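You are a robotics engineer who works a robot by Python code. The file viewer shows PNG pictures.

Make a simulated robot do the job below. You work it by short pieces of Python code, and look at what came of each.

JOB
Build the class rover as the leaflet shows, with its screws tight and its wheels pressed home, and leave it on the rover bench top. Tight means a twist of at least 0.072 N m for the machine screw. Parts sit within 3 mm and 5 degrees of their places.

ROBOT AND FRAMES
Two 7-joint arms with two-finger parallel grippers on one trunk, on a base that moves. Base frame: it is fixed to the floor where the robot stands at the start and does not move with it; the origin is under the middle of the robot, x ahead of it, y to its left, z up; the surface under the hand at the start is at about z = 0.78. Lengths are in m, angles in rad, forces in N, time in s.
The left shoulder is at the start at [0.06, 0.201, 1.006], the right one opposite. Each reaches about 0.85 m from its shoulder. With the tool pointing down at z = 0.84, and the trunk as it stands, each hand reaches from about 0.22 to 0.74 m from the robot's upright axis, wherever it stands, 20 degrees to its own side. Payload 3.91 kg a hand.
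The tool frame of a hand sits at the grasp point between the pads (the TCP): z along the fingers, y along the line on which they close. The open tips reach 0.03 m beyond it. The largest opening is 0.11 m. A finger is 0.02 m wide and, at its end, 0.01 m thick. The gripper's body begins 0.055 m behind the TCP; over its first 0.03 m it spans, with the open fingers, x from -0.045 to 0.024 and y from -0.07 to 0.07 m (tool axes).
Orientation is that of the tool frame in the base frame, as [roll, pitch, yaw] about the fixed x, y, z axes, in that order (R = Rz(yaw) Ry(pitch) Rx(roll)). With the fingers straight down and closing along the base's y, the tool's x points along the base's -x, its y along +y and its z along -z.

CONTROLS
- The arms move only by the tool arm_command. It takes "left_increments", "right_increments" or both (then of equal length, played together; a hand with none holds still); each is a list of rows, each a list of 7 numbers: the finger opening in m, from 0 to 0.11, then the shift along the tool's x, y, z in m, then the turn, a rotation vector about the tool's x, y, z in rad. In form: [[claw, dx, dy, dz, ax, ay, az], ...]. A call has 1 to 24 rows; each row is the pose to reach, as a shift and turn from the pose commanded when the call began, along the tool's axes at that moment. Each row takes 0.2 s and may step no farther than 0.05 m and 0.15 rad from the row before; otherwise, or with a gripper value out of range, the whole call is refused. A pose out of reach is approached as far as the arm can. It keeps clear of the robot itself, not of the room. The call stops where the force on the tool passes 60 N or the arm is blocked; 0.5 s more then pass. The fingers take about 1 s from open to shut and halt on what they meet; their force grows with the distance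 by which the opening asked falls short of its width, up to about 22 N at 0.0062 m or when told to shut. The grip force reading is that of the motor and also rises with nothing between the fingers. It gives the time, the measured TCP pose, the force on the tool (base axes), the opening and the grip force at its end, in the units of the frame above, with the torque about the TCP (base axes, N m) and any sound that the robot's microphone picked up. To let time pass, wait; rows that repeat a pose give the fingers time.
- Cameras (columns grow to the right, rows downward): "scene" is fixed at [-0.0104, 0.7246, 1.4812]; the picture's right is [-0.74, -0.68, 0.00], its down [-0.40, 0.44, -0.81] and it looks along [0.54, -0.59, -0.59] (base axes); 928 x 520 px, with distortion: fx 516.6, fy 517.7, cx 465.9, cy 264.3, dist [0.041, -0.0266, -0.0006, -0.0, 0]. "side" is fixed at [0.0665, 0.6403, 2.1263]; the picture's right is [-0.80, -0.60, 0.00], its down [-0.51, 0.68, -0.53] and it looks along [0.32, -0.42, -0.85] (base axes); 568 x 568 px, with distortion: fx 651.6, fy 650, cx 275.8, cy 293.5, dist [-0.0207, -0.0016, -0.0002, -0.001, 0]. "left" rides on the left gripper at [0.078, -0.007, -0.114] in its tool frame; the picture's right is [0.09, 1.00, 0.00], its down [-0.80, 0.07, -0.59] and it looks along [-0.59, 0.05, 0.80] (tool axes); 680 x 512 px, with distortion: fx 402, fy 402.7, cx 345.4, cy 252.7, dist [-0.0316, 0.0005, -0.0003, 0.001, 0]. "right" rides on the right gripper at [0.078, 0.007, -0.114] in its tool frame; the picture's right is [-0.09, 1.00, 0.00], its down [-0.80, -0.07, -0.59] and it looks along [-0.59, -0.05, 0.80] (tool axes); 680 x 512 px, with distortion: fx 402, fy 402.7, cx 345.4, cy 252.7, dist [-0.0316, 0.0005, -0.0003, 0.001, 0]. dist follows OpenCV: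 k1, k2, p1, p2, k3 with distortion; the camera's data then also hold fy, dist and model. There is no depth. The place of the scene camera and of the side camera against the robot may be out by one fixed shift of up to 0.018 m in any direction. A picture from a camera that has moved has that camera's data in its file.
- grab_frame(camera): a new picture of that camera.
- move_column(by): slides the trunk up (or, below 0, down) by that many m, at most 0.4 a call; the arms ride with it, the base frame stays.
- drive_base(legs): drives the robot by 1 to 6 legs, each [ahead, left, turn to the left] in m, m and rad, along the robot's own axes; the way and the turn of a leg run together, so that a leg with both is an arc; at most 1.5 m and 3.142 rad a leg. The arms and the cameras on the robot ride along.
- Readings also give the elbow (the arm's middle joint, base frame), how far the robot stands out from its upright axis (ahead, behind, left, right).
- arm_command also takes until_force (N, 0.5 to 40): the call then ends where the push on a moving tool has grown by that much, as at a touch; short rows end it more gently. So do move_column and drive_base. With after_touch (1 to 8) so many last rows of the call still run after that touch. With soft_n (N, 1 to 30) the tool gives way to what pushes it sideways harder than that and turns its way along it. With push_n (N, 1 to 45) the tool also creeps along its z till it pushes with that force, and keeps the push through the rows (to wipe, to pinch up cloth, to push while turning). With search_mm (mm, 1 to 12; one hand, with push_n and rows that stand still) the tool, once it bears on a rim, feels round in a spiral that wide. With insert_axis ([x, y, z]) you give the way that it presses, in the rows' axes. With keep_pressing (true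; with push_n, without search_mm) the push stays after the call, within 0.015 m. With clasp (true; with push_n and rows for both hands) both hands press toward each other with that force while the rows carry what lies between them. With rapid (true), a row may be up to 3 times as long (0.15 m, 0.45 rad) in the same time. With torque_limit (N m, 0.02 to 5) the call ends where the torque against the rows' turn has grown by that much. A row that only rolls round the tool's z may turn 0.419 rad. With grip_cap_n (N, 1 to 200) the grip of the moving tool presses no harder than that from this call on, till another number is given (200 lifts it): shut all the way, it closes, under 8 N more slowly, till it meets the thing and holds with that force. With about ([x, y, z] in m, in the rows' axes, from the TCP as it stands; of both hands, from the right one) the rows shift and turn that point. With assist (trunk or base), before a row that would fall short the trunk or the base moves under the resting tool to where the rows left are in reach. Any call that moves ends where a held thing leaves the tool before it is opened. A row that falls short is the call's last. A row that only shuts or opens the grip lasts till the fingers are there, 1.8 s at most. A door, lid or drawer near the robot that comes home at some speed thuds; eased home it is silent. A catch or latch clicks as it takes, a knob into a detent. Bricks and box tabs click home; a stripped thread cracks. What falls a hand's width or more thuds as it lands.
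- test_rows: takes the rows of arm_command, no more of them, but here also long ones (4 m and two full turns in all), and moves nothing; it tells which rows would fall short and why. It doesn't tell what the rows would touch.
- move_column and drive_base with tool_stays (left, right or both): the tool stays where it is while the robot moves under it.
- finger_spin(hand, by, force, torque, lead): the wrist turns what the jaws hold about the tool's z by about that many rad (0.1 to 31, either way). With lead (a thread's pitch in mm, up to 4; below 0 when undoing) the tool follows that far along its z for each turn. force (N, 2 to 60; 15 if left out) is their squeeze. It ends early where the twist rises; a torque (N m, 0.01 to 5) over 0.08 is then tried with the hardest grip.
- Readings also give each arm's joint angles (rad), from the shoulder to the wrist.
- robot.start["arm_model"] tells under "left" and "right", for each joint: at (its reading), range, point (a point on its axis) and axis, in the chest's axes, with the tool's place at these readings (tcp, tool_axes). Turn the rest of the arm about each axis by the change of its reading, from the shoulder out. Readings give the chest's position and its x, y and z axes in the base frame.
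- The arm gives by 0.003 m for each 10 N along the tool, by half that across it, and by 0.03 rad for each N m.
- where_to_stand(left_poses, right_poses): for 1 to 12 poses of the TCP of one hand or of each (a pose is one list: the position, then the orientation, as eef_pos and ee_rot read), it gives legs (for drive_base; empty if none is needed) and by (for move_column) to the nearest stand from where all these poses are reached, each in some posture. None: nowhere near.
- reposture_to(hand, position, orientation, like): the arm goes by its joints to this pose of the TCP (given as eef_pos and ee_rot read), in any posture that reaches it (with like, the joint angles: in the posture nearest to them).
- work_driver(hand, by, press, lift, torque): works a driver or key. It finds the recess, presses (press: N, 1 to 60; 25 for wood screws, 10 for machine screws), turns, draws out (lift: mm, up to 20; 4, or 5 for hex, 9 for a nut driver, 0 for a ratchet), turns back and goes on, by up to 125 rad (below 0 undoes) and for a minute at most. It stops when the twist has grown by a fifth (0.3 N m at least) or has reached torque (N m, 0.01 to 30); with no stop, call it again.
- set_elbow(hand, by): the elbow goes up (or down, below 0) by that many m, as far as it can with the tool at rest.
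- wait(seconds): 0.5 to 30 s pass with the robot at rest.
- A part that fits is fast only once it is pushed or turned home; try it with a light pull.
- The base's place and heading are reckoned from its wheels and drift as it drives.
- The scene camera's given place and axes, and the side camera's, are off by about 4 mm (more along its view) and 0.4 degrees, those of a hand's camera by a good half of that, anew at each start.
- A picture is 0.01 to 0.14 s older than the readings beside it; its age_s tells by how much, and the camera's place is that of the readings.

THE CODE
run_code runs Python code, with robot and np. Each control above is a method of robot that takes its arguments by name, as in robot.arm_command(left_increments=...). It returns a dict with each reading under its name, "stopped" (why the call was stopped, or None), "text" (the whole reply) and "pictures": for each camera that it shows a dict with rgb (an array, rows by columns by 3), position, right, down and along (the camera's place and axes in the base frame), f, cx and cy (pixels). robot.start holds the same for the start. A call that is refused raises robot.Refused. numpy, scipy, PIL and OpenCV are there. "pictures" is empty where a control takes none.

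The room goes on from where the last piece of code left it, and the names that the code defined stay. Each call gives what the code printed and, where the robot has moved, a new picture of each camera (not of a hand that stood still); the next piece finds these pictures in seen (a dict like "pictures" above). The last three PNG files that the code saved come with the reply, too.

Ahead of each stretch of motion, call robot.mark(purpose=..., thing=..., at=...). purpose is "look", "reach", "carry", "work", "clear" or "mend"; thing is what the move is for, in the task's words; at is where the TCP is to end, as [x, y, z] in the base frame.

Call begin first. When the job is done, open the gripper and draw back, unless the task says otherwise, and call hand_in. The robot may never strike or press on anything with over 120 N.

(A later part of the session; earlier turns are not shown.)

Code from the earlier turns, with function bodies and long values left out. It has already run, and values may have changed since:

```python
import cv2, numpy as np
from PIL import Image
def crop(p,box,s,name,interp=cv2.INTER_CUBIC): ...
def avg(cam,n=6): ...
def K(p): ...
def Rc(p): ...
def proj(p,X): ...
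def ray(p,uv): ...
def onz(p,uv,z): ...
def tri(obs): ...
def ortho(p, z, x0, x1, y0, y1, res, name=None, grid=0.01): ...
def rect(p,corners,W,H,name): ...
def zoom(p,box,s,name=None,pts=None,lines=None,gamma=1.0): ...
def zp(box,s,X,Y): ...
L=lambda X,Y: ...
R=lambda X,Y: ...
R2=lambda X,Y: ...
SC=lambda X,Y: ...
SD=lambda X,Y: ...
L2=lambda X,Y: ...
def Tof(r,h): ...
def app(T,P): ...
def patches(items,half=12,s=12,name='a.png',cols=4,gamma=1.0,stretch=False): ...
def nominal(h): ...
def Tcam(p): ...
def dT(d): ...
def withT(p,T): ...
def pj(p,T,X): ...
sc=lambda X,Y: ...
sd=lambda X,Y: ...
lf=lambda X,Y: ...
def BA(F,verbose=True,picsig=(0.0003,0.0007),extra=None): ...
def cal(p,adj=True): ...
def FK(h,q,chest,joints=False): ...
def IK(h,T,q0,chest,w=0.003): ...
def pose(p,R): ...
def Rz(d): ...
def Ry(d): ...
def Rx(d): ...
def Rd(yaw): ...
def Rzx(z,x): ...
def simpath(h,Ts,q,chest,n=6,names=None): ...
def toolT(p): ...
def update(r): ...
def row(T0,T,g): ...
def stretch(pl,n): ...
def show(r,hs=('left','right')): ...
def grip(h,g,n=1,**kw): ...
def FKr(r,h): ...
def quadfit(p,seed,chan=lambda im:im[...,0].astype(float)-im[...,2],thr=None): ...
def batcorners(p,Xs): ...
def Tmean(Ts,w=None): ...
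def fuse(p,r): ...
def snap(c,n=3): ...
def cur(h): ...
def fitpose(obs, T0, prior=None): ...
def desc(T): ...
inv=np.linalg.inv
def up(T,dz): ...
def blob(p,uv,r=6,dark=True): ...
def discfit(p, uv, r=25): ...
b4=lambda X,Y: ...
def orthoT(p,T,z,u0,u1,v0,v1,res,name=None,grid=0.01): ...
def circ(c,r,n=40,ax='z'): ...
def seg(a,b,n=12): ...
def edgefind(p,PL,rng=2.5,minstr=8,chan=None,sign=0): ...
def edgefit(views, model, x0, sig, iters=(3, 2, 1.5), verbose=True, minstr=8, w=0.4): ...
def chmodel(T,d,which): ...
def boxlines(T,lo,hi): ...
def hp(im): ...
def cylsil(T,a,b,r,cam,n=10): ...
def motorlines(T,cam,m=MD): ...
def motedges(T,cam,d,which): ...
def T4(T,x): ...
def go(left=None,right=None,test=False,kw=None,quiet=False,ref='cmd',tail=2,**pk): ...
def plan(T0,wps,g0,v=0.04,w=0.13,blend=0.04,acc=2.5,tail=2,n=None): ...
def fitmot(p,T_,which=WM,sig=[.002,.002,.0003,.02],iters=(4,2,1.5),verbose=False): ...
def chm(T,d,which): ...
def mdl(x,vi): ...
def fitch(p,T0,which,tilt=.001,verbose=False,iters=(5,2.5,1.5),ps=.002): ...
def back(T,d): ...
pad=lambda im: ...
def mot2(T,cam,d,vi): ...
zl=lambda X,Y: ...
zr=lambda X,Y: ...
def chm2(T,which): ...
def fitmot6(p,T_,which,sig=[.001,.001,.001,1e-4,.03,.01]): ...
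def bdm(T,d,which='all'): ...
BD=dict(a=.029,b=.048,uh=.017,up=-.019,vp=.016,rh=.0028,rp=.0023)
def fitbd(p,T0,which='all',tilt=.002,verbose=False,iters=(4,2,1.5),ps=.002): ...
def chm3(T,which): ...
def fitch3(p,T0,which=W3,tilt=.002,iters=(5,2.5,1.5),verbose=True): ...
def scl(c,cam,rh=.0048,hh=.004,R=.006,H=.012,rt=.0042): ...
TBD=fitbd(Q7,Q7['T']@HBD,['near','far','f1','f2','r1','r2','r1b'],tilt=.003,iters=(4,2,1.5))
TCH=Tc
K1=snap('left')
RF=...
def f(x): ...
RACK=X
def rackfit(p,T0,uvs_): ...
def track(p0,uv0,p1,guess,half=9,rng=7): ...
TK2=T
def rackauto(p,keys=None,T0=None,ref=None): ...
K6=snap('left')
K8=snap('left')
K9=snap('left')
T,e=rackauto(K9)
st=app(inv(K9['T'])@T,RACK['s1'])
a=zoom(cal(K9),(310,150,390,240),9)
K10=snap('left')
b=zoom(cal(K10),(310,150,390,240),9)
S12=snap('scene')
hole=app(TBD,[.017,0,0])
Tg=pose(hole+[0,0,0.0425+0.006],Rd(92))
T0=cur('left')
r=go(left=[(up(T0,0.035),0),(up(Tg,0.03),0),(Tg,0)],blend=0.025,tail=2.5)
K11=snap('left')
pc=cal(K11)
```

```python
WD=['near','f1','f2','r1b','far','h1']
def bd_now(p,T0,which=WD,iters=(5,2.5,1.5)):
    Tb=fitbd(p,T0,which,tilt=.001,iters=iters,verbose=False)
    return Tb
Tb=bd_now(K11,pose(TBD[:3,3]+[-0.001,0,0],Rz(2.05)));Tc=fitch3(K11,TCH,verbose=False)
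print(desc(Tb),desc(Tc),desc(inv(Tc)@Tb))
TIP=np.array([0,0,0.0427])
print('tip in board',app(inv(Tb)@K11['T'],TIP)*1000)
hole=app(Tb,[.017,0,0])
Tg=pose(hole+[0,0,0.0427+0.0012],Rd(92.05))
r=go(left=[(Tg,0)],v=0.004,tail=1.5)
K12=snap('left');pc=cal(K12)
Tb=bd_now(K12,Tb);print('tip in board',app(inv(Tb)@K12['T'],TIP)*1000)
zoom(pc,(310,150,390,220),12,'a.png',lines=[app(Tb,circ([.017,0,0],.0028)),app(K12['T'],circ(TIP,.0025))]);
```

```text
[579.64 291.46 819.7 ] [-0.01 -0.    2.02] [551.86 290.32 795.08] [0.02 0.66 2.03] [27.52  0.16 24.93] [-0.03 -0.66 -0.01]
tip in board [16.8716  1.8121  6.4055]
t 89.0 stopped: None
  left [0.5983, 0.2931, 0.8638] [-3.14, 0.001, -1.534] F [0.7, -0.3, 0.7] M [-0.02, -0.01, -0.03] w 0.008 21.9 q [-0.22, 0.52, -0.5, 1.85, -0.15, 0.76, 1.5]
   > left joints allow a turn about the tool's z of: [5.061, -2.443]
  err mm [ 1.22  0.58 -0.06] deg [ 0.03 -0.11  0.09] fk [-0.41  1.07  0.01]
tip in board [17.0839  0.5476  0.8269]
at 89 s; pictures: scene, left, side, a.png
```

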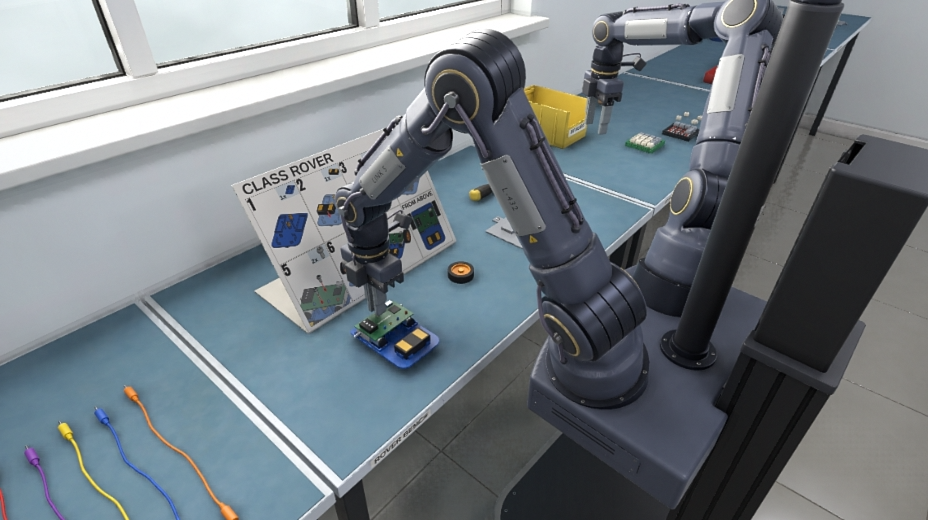

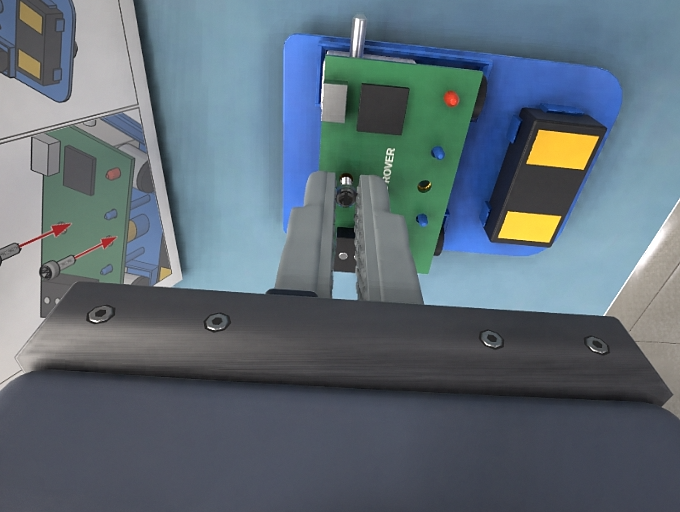

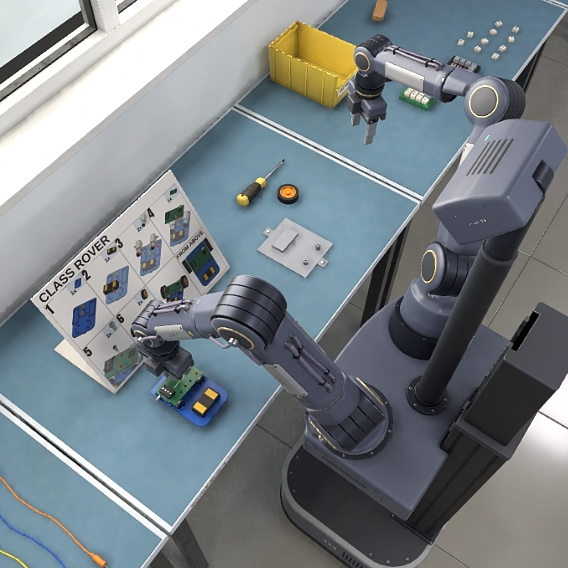

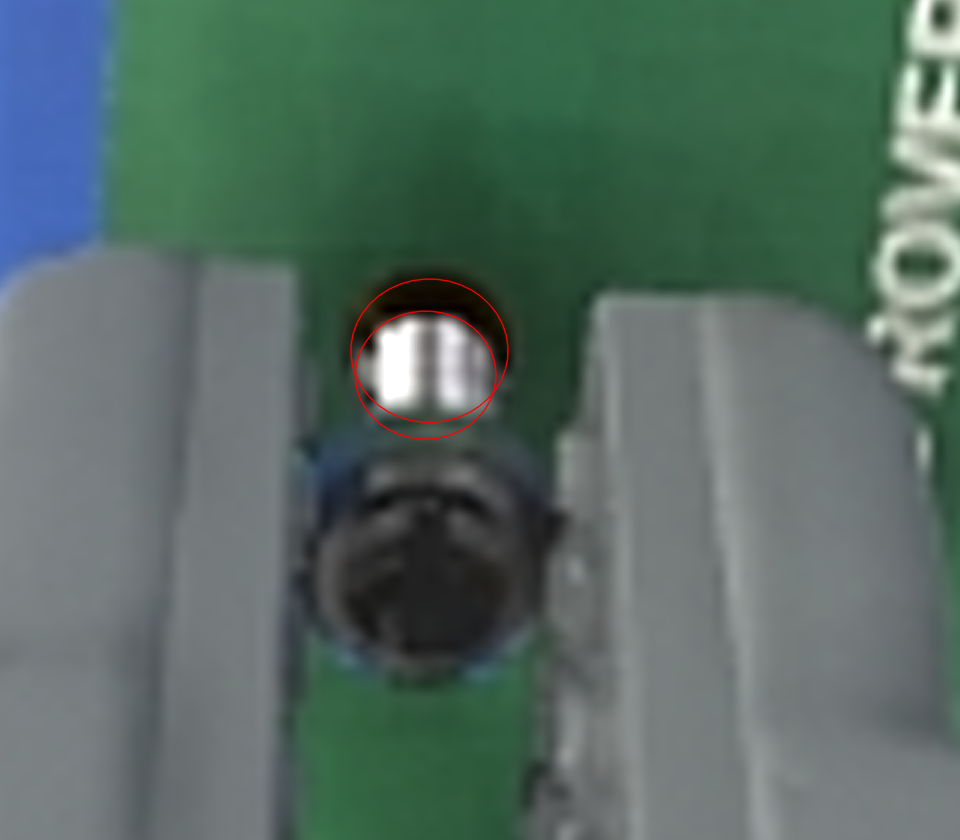

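```python
T0=cur('left');T1=T0.copy();T1[:2,3]+=[0.00015,-0.0006]
rows=[row(T0,up(T1,-z),0) for z in [.0003,.001,.002,.003,.004,.005,.006,.007]]
r=update(robot.arm_command(left_increments=rows,until_force=3));show(r,['left'])
K13=snap('left');pc=cal(K13)
Tb=bd_now(K13,Tb);print('tip in board',app(inv(Tb)@K13['T'],TIP)*1000,desc(Tb))
zoom(pc,(310,150,390,220),12,'a.png',lines=[app(Tb,circ([.017,0,0],.0028))]);
```

```text
t 90.9 stopped: None
  left [0.5977, 0.2921, 0.8561] [-3.14, -0.001, -1.534] F [-1.5, -0.7, 0.6] M [-0.05, 0.0, 0.02] w 0.008 22.1 q [-0.21, 0.53, -0.49, 1.85, -0.14, 0.74, 1.49]
   > left joints allow a turn about the tool's z of: [5.061, -2.443]
tip in board [16.8716 -0.2545 -6.0857] [580.36 291.56 819.64] [-0.02  0.    2.04]
at 91 s; pictures: scene, left, side, a.png
```

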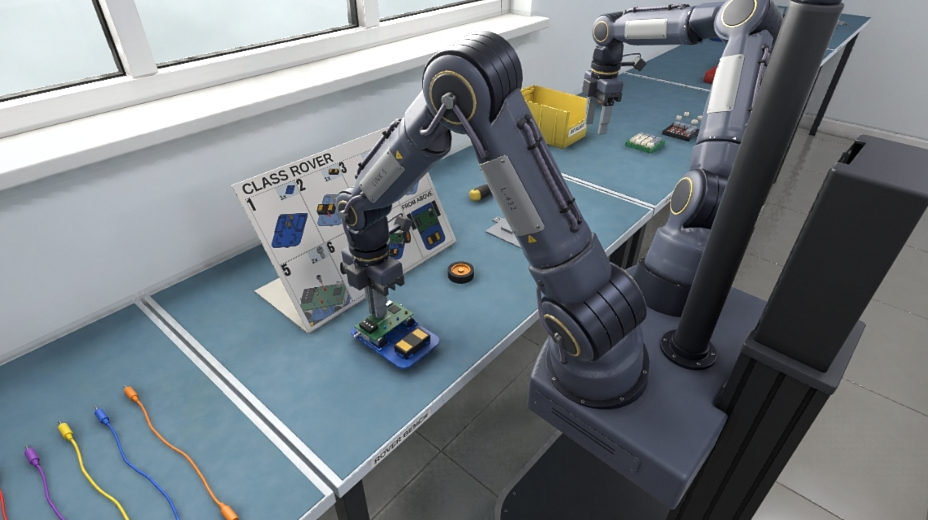

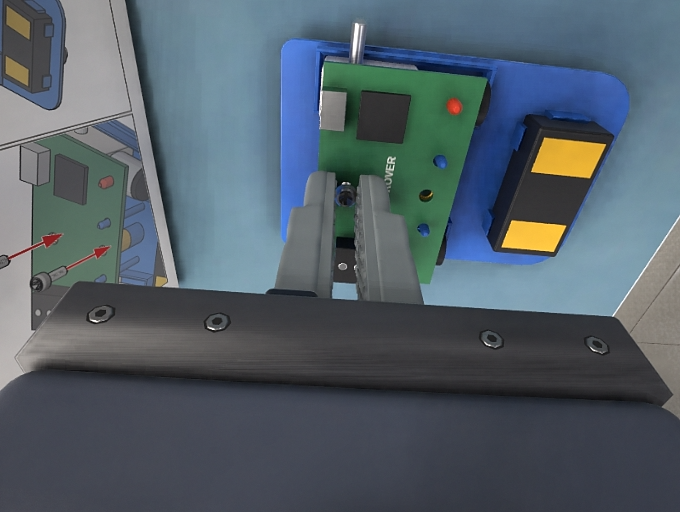

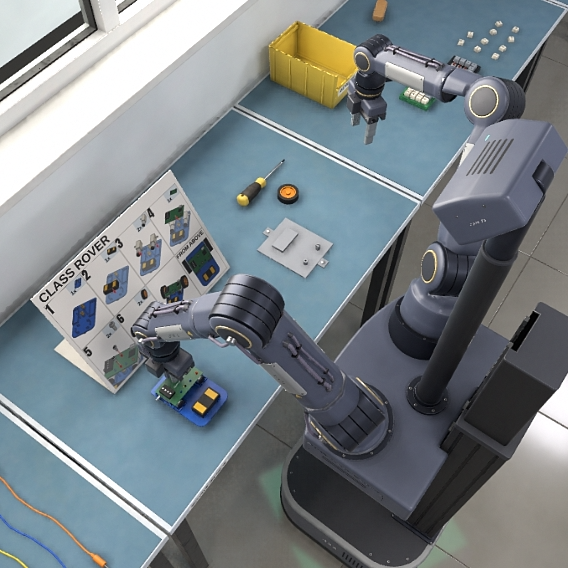

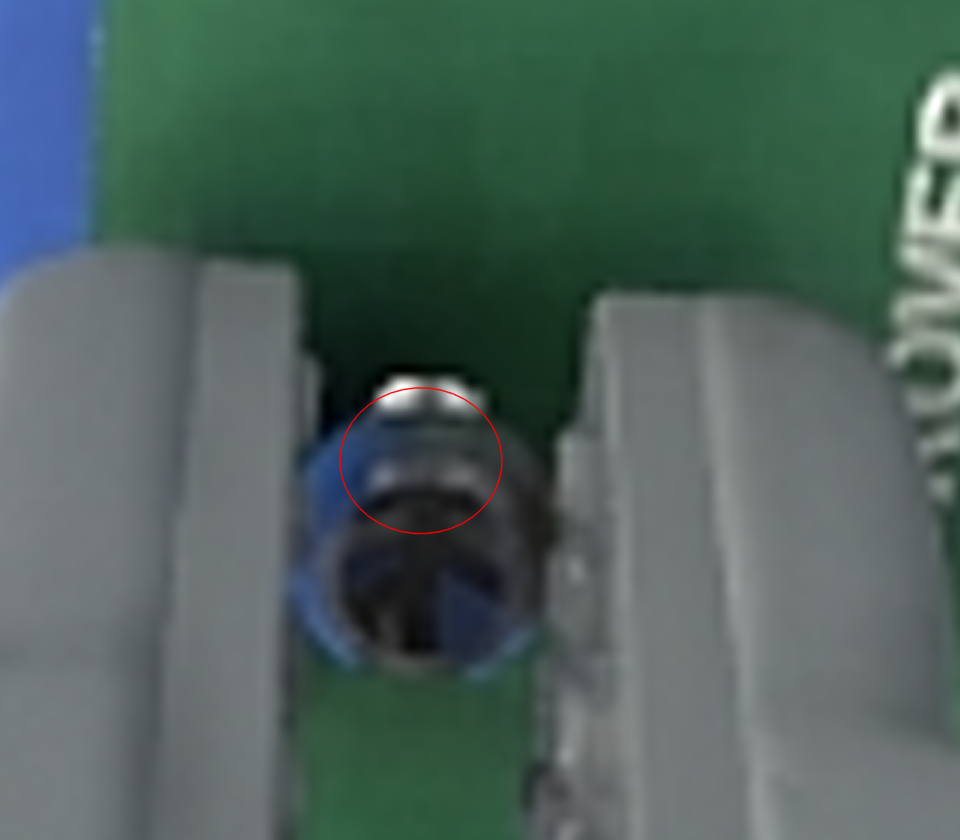

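```python
T0=cur('left')
rows=[row(T0,up(T0,-z),0) for z in [.0007,.0014,.0021,.0028,.0035,.0042]]
r=update(robot.arm_command(left_increments=rows,until_force=2.5));show(r,['left'])
K14=snap('left');pc=cal(K14)
Tb=bd_now(K14,Tb);print('tip in board',app(inv(Tb)@K14['T'],TIP)*1000,desc(Tb))
zoom(pc,(310,150,390,220),12,'a.png',lines=[app(Tb,circ([.017,0,0],.0028))]);
```

```text
t 92.6 stopped: stopped in row 6 (left hand): the force on the tool changed by as much as was asked; the commanded pose now lies on the row's line, as far along as the tool got
  left [0.5967, 0.2917, 0.8542] [-3.138, 0.001, -1.534] F [0.9, 0.7, 1.9] M [0.01, 0.01, 0.01] w 0.008 22.2 q [-0.21, 0.54, -0.5, 1.85, -0.14, 0.73, 1.49]
   > left joints allow a turn about the tool's z of: [5.061, -2.443]
   > stopped in row 6 (left hand): the force on the tool changed by as much as was asked; the commanded pose now lies on the row's line, as far along as the tool got
tip in board [16.7158 -0.4403 -8.6259] [580.3  291.29 820.13] [-0.01  0.    2.25]
at 93 s; pictures: scene, side, a.png
```

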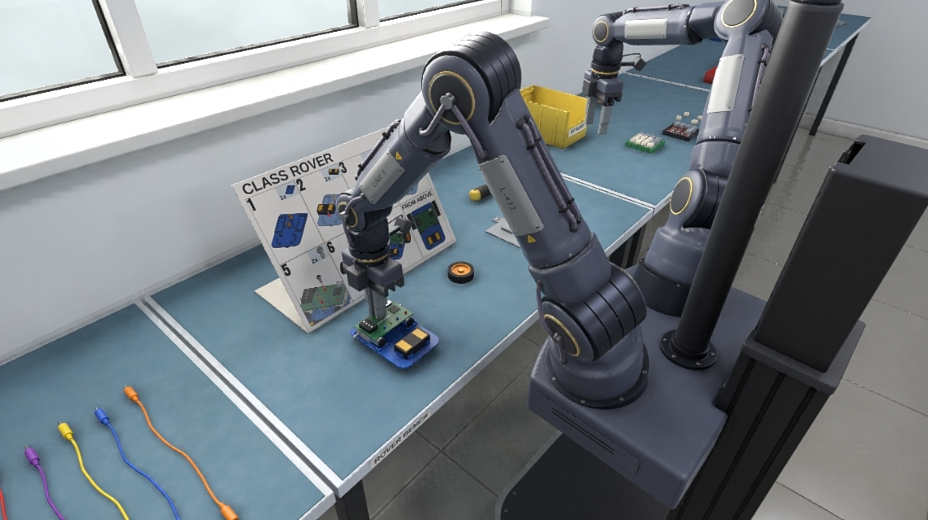

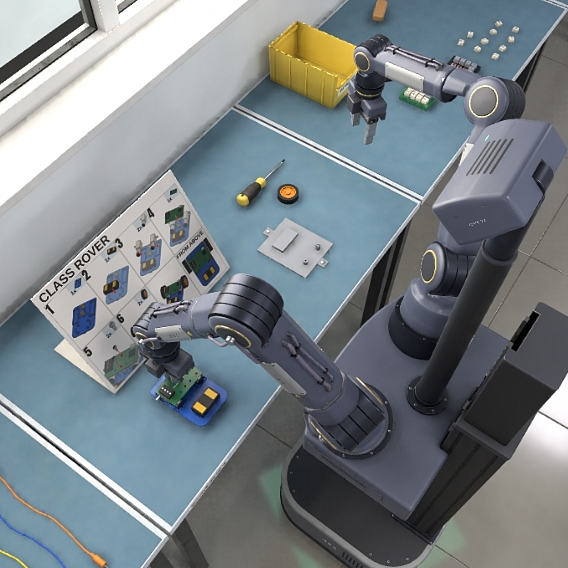

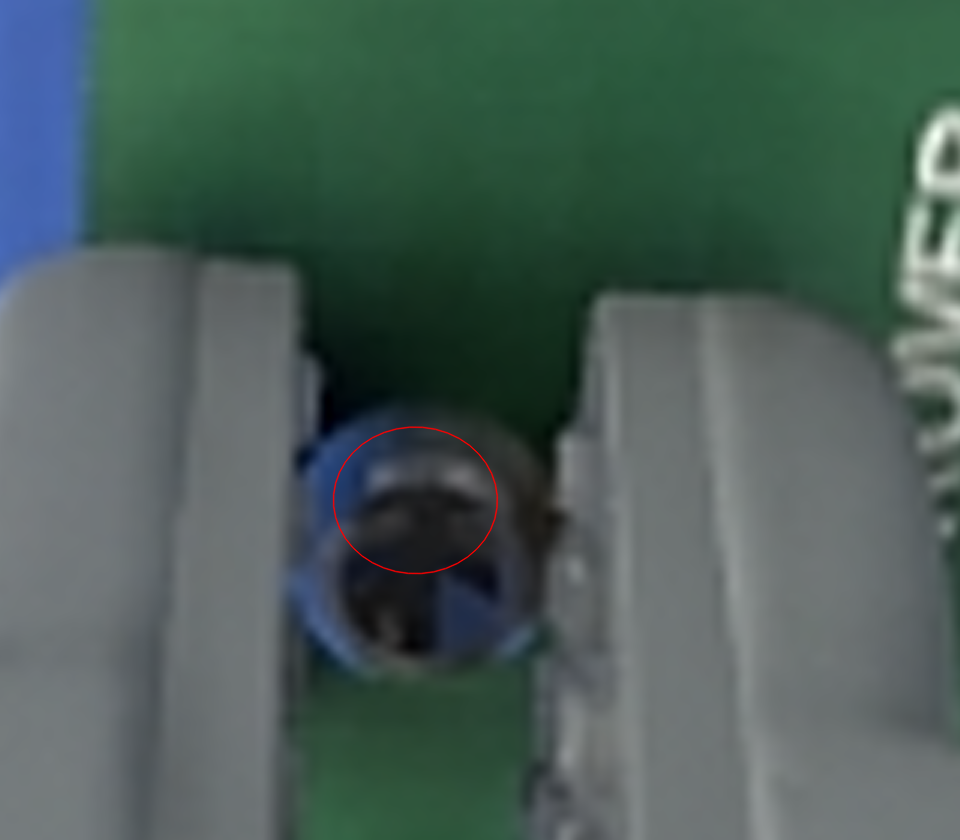

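```python
TBD=pose(Tb[:3,3],Rz(2.15))
T0=cur('left')
robot.mark(purpose='clear',thing='first screw',at=up(T0,0.04)[:3,3].tolist())
r=grip('left',0.018)
s2=app(TK2,RACK['s2'])
Tg=pose(s2+[0,0,0.0281],Rd(92));T0=cur('left')
robot.mark(purpose='reach',thing='second screw',at=Tg[:3,3].tolist())
r=go(left=[(up(T0,0.035),0.018),(up(Tg,0.055),0.02),(up(Tg,0.009),0.02)],blend=0.025,tail=2.5)
K15=snap('left');pc=cal(K15)
RACK.update(c3=np.array([-.1063,-.0646,-.0117]),c4=np.array([.0426,-.0646,-.0117]))
ks=['bF','tF1','c3','c4','s2']
pr=proj(pc,app(TK2,[RACK[k] for k in ks]));print(pr)
patches([(K15,uv) for uv in pr if 14<uv[0]<660 and uv[1]>14],half=16,s=10,name='a.png',cols=3,stretch=True)
```

```text
t 93.4 stopped: None
  left [0.5962, 0.2918, 0.854] [-3.133, -0.005, -1.534] F [-0.2, -0.7, 0.0] M [-0.04, 0.03, 0.02] w 0.0184 0.1 q [-0.2, 0.53, -0.49, 1.86, -0.14, 0.72, 1.49]
   > left joints allow a turn about the tool's z of: [5.061, -2.443]
t 97.8 stopped: None
  left [0.5587, -0.21, 0.8364] [3.135, 0.001, -1.541] F [0.1, 0.1, -0.3] M [0.02, 0.0, 0.0] w 0.0191 0.0 q [-1.02, 1.21, -0.28, 1.22, 0.05, 1.0, 2.45]
   > left joints allow a turn about the tool's z of: [6.109, -1.047]
  err mm [-1.73 -0.38 -0.66] deg [ 0.03  0.33 -0.26] fk [-3.21  1.23 -0.29]
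[[407.3027 230.554 ]
 [430.6345 207.6225]
 [408.1535  90.4195]
 [ 30.1567  60.8846]
 [340.6549 188.3686]]
at 98 s; pictures: scene, left, side, a.png
```

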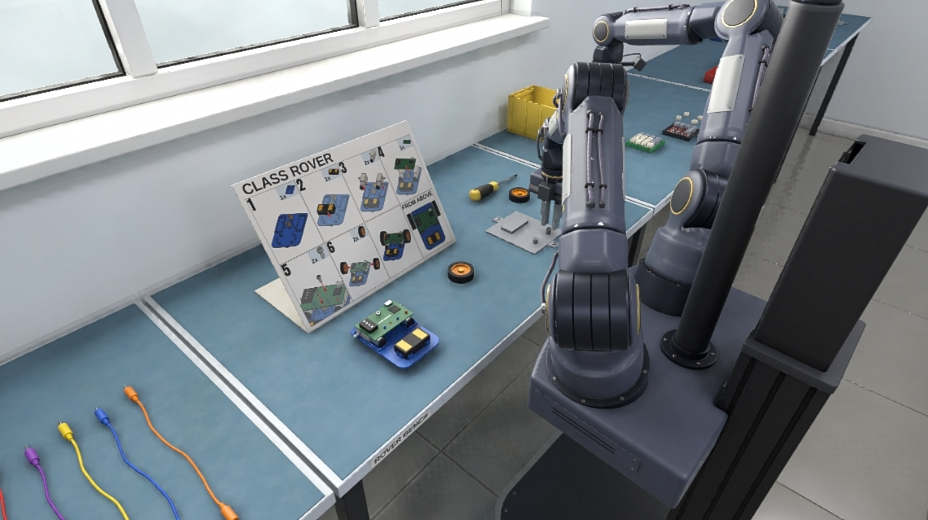

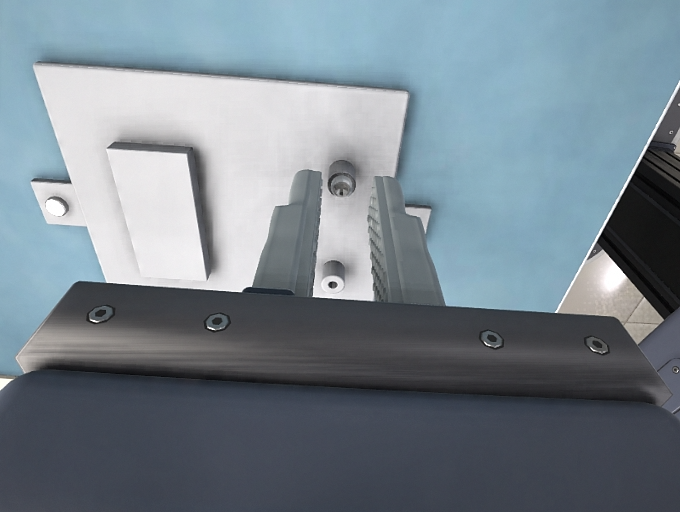

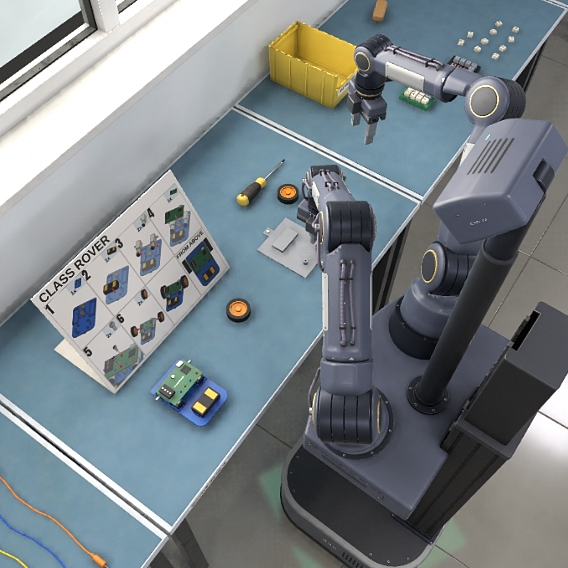

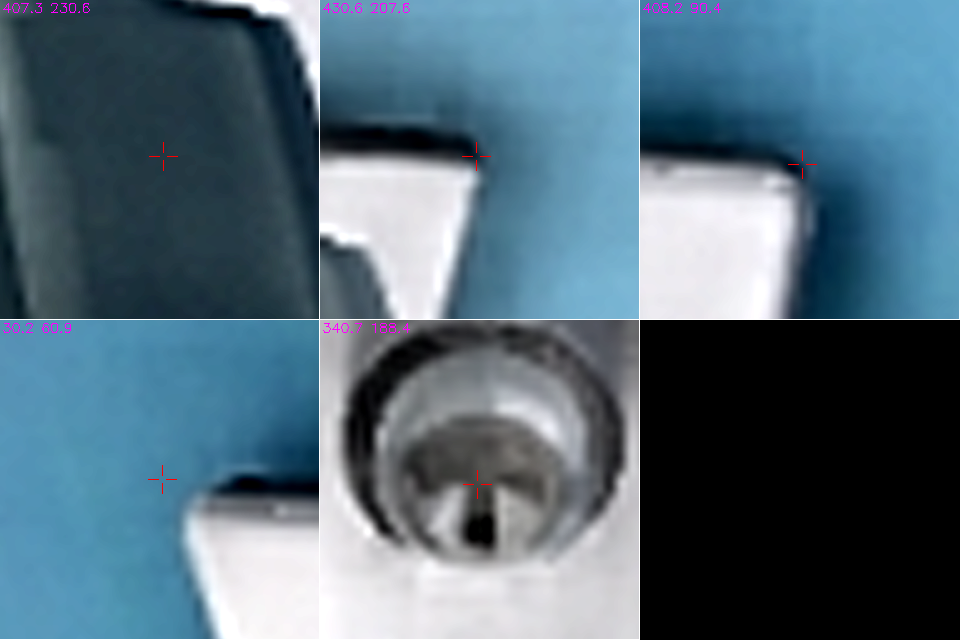

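```python
T10,e=rackauto(K10,['bF','tF1','tF2','c2'],ref=(K1,{k:RF[k]['K1'] for k in ['bF','tF1','tF2','c2']}));
sl=blob(K10,(344.7,163.3),8);v10=withT(cal(K10,False),inv(T10)@Tcam(cal(K10,False)))
for z in(.002,.003,.004): print(z,onz(v10,sl,z))
zs=[z for z in np.arange(0,.006,.0001)];zs=zs[int(np.argmin([abs(onz(v10,sl,z)[1]-RACK['s1'][1]) for z in zs]))];print(zs)
RACK['sl1']=np.r_[RACK['s1'][:2],zs]
K15uv={'tF1':(431.1,208.5),'s2':(341.0,189.0),'bR':blob(K15,(55.5,206.5),15,False),'sl1':blob(K15,(333,285),6),'c3':(408.9,91.8)}
TK15,e=rackfit(K15,TK2,K15uv);print(e,K15uv,proj(cal(K15,False),app(TK15,[RACK[k] for k in K15uv]))-list(K15uv.values()))
st=app(inv(K15['T'])@TK15,RACK['s2']);print(st)
Tg=pose(app(TK15,RACK['s2'])+[0,0,0.0281],Rd(92))
r=go(left=[(Tg,0.016)],v=0.004,tail=1.5)
K16=snap('left')
for k in('c3',): RACK[k]=onz(withT(cal(K15,False),inv(TK15)@Tcam(cal(K15,False))),K15uv[k],-.0117)
def rack2(p):
    T,e=rackauto(p,['tF1','bR','sl1','c3'],TK15,(K15,K15uv));st=app(inv(p['T'])@T,RACK['s2']);print('screw in tool',np.round(st*1000,2),round(e,2));return st
st=rack2(K16)
a=zoom(cal(K16),(310,150,390,240),9);b=zoom(K6,(310,150,390,240),9);Image.fromarray(np.hstack([a,b])).save('a.png')
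```

```text
0.002 [-0.0819  0.028   0.002 ]
0.003 [-0.0819  0.0276  0.003 ]
0.004 [-0.0818  0.0271  0.004 ]
0.0024000000000000002
0.13803781262301143 {'tF1': (431.1, 208.5), 's2': (341.0, 189.0), 'bR': (np.float64(54.360404852654085), np.float64(206.7966324253974)), 'sl1': (np.float64(332.2794871794872), np.float64(284.3948717948718)), 'c3': (408.9, 91.8)} [[-0.1877 -0.1312]
 [ 0.3146  0.1687]
 [ 0.0062 -0.065 ]
 [ 0.0096  0.203 ]
 [-0.163  -0.1628]]
[-0.0008 -0.0016  0.0367]
t 99.4 stopped: None
  left [0.5606, -0.2093, 0.8278] [3.141, -0.001, -1.538] F [0.3, 0.2, -0.3] M [0.03, -0.05, 0.0] w 0.016 0.0 q [-1.01, 1.23, -0.28, 1.22, 0.05, 0.98, 2.45]
   > left joints allow a turn about the tool's z of: [6.109, -1.047]
  err mm [-0.13  0.01  0.14] deg [-0.01  0.02 -0.02] fk [-1.27  0.64  1.01]
screw in tool [-0.23  0.41 28.35] 0.13
at 99 s; pictures: scene, left, side, a.png
```

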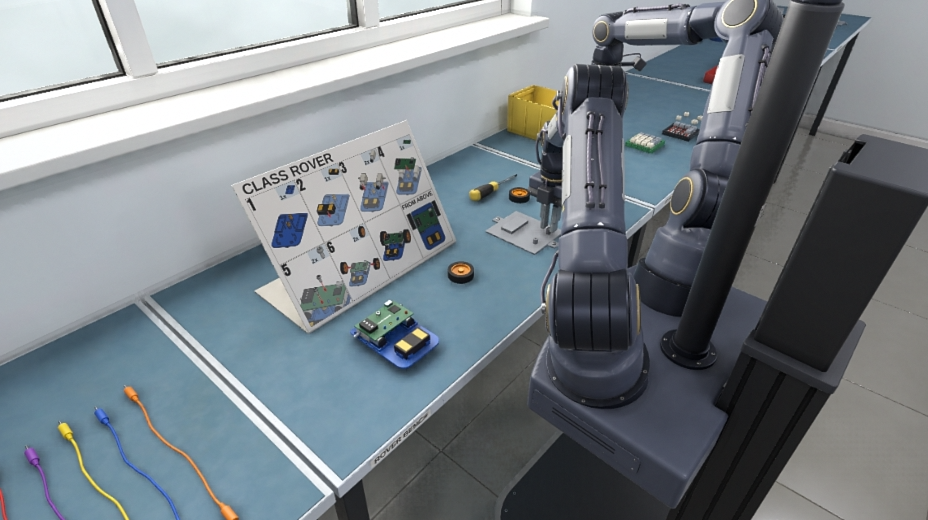

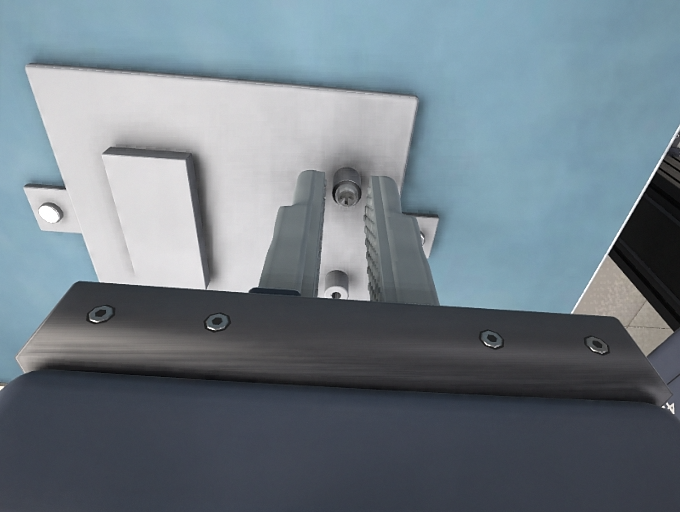

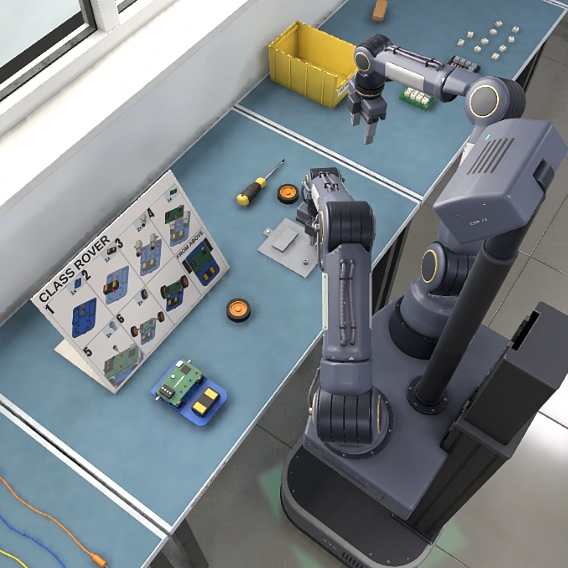

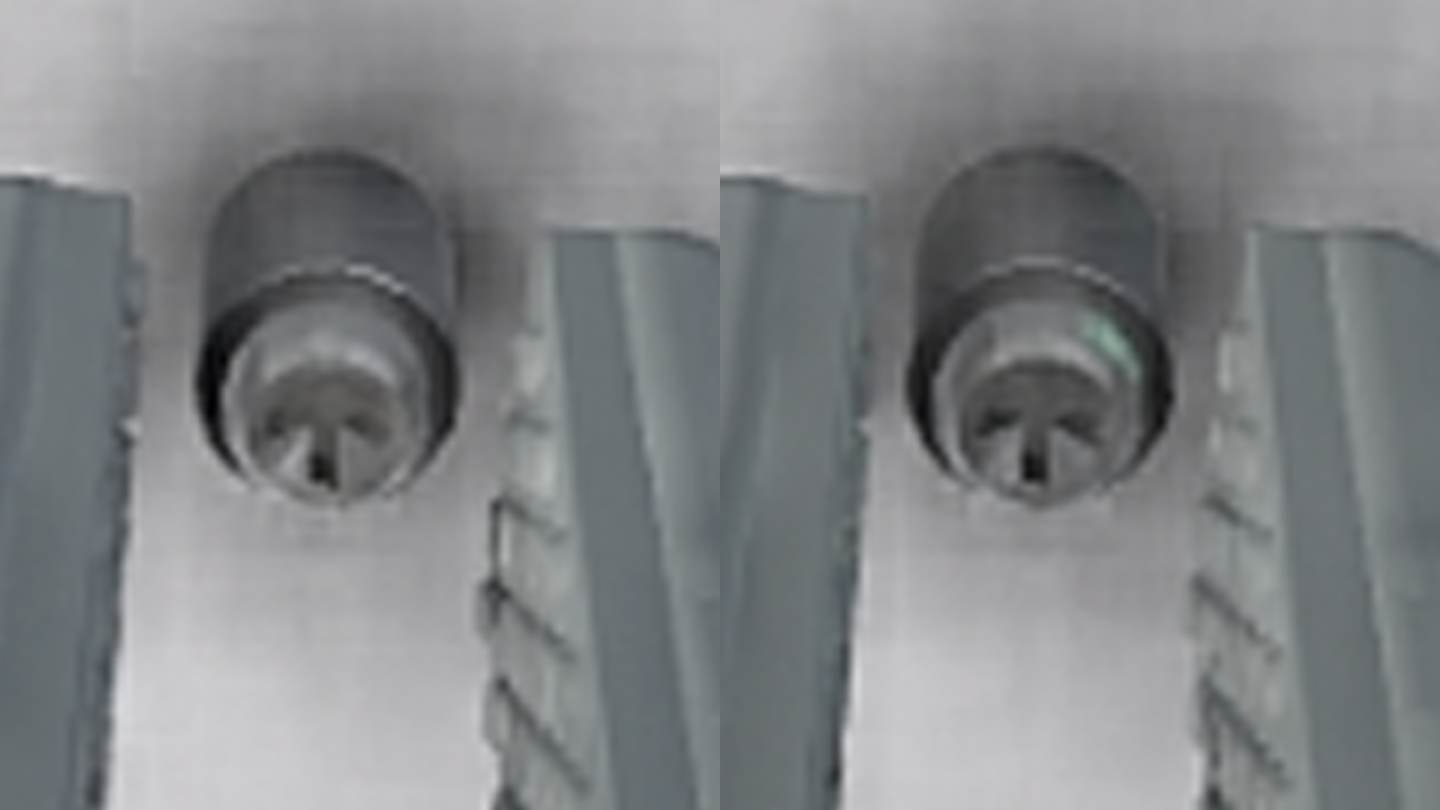

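```python
r=grip('left',0.0)
K17=snap('left');rack2(K17)
assert 0.0068<r['left_grip_width']<0.0102
T0=cur('left')
hole=app(TBD,[-.017,0,0])
Tg=pose(hole+[0,0,0.0427+0.005],Rd(92))
robot.mark(purpose='carry',thing='second screw',at=(hole+[0,0,0.034]).tolist())
r=go(left=[(up(T0,0.022),0)],v=0.012,tail=0,quiet=True)
K18=snap('left');T0=cur('left');print(r['left_grip_width'])
assert 0.0068<r['left_grip_width']<0.0102
r=go(left=[(up(T0,0.04),0),(up(Tg,0.03),0),(Tg,0)],blend=0.025,tail=2.5)
K19=snap('left');pc=cal(K19)
WD2=['near','f1','r1b','far2','r2']
Tb=bd_now(K19,TBD,WD2);print(desc(Tb),'tip in board',app(inv(Tb)@K19['T'],TIP)*1000)
zoom(pc,(200,30,480,300),4,'a.png',lines=[m[0] for m in bdm(Tb,BD)]+[app(K19['T'],circ(TIP,.0025))]);
Image.fromarray(np.hstack([zoom(K18,(310,150,390,240),8),zoom(K10,(310,150,390,240),8)])).save('b.png')
```

```text
t 100.2 stopped: None
  left [0.5607, -0.2096, 0.8282] [3.139, 0.001, -1.538] F [-0.4, -0.3, 0.5] M [-0.05, 0.02, 0.0] w 0.008 22.3 q [-1.01, 1.23, -0.28, 1.22, 0.05, 0.99, 2.45]
   > left joints allow a turn about the tool's z of: [6.109, -1.047]
screw in tool [-0.59 -0.49 27.27] 2.32
0.008
t 105.5 stopped: None
  left [0.5641, 0.2914, 0.8663] [-3.139, -0.003, -1.535] F [0.3, -0.1, 0.0] M [-0.03, 0.01, -0.01] w 0.008 22.3 q [-0.27, 0.44, -0.56, 1.97, -0.16, 0.71, 1.49]
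   > left joints allow a turn about the tool's z of: [5.061, -2.618]
  err mm [ 0.65  0.42 -1.44] deg [-0.15 -0.17  0.04] fk [-0.55  0.48  0.32]
[580.84 292.   818.89] [ 0.   -0.    2.03] tip in board [-16.7672  -0.4449   4.8073]
at 106 s; pictures: scene, left, side, a.png, b.png
```

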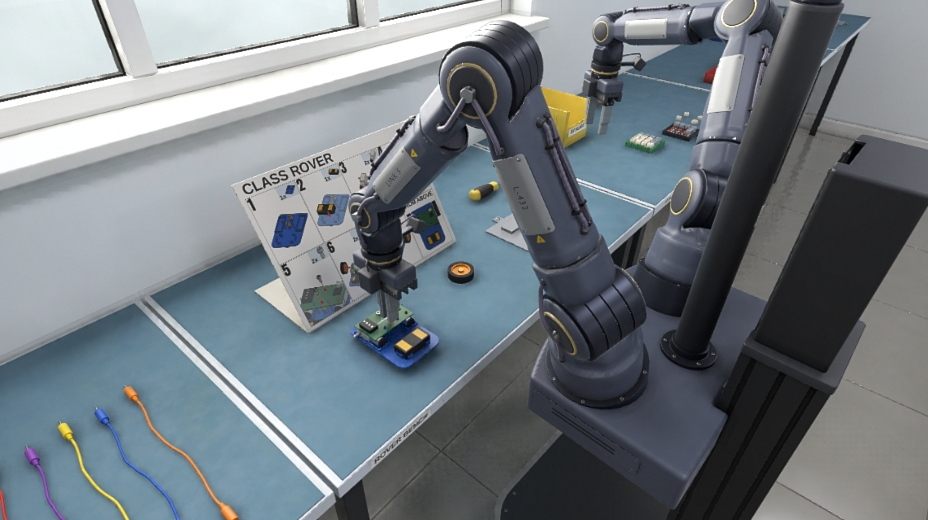

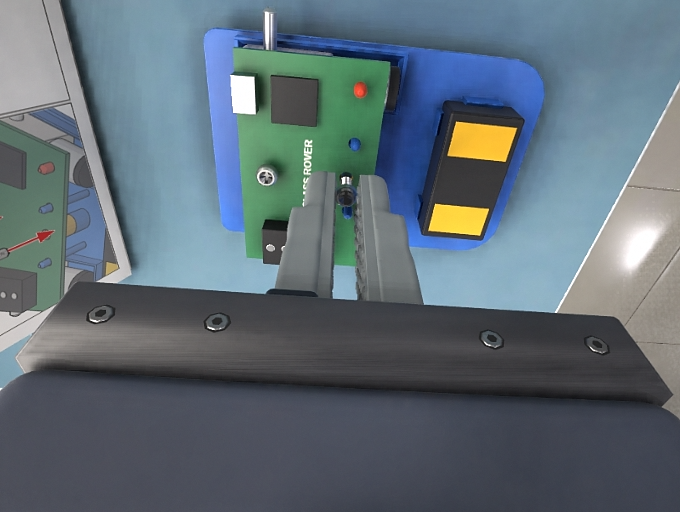

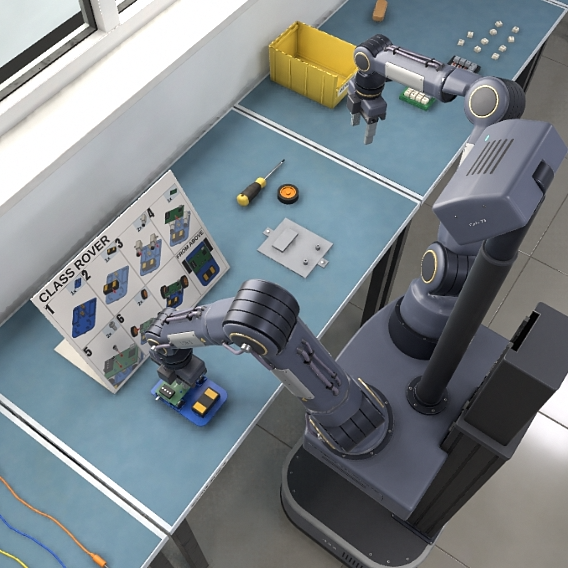

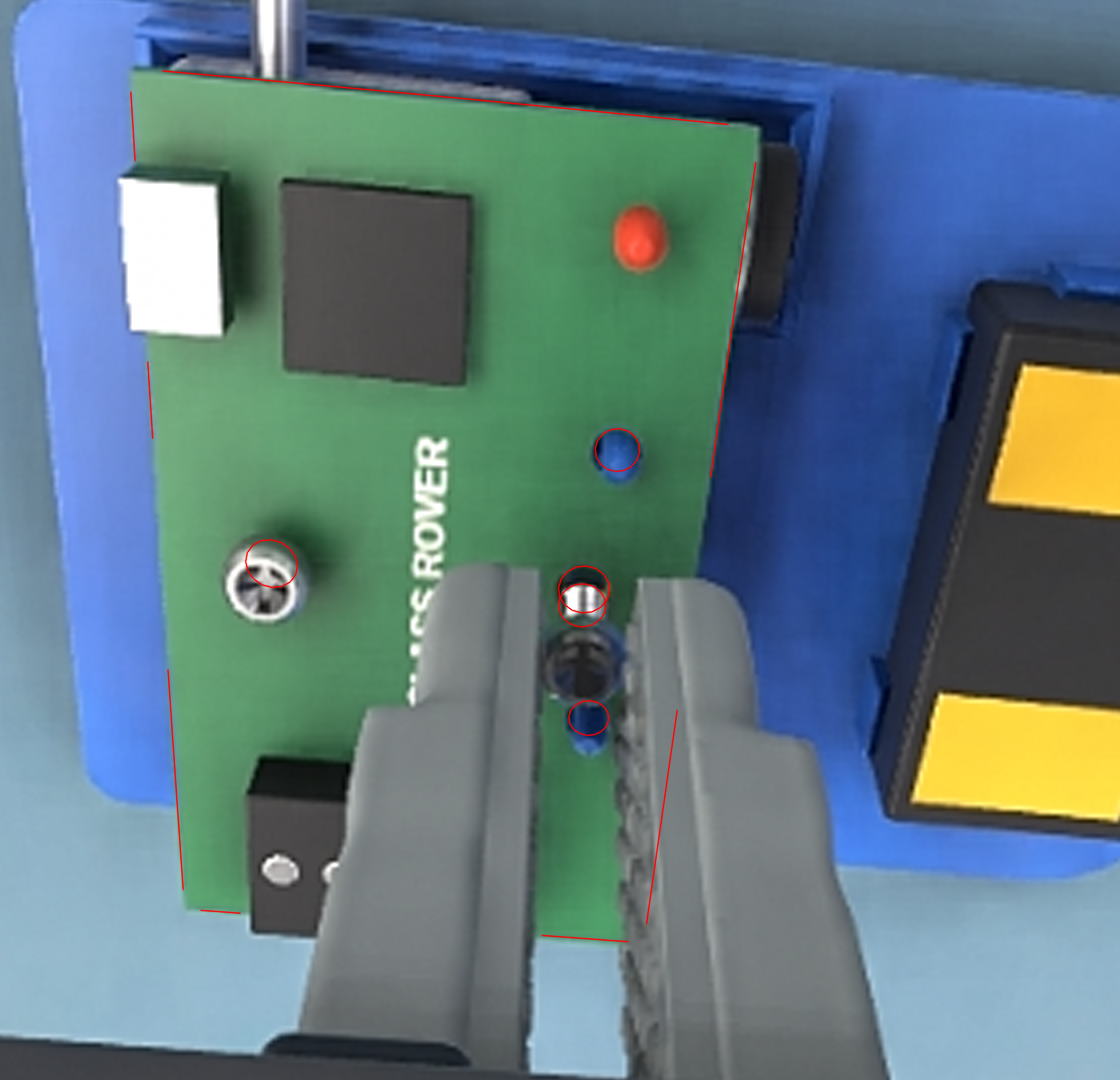

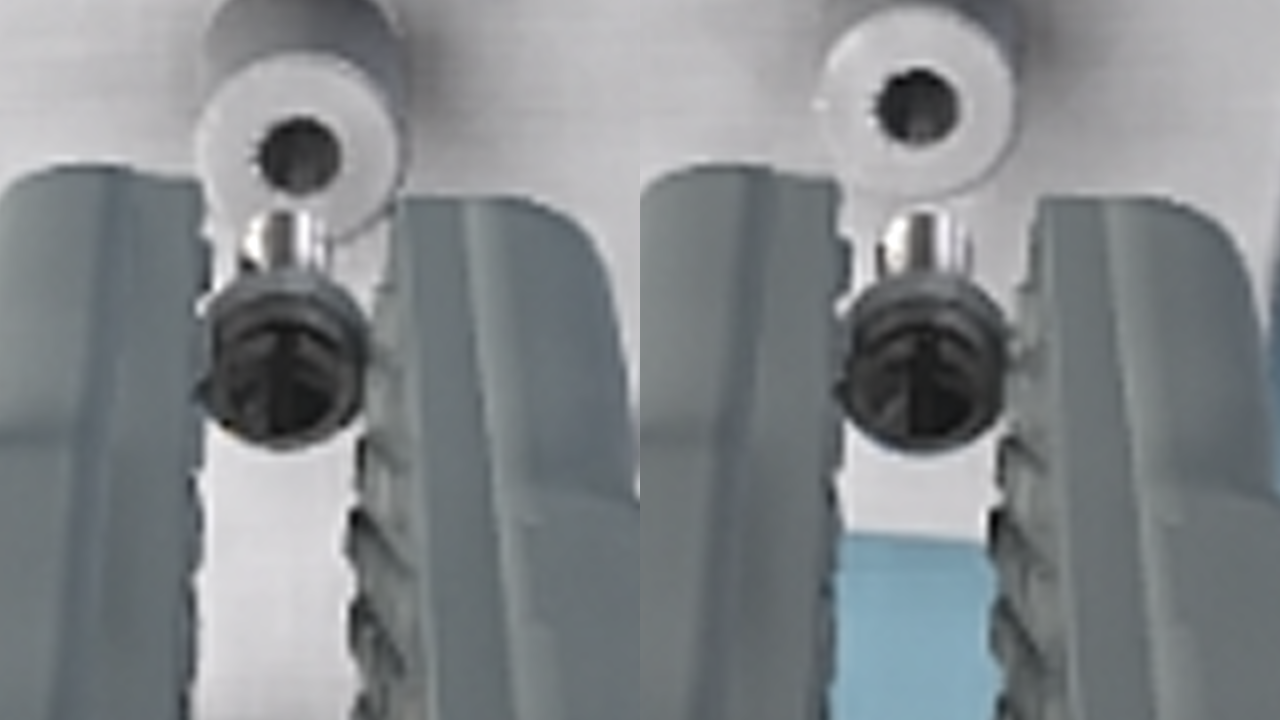

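```python
T0=cur('left');T1=T0.copy();T1[:2,3]+=[-0.0003,0.0002]
rows=[row(T0,up(T1,-z),0) for z in [.001,.0025,.004,.005,.006,.0075,.009,.0105,.012,.013,.014,.015,.0158]]
r=update(robot.arm_command(left_increments=rows,until_force=2.5));show(r,['left'])
K20=snap('left');pc=cal(K20)
Tb=bd_now(K20,Tb,WD2);print('tip in board',app(inv(Tb)@K20['T'],TIP)*1000,desc(Tb))
zoom(pc,(230,130,400,240),8,'a.png',lines=[app(Tb,circ([-.017,0,0],.0028)),app(Tb,circ([.017,0,0.0068],.004))]);
```

```text
t 107.1 stopped: stopped in row 5 (left hand): the force on the tool changed by as much as was asked; the commanded pose now lies on the row's line, as far along as the tool got
  left [0.5633, 0.2921, 0.8613] [-3.139, -0.005, -1.535] F [-0.3, -0.5, 2.0] M [-0.02, 0.01, 0.03] w 0.008 21.6 q [-0.26, 0.45, -0.56, 1.97, -0.16, 0.7, 1.48]
   > left joints allow a turn about the tool's z of: [5.061, -2.618]
   > stopped in row 5 (left hand): the force on the tool changed by as much as was asked; the commanded pose now lies on the row's line, as far along as the tool got
tip in board [-17.4484   0.5304   0.2574] [580.83 291.46 818.37] [-0.01  0.    1.85]
at 107 s; pictures: scene, left, side, a.png
```

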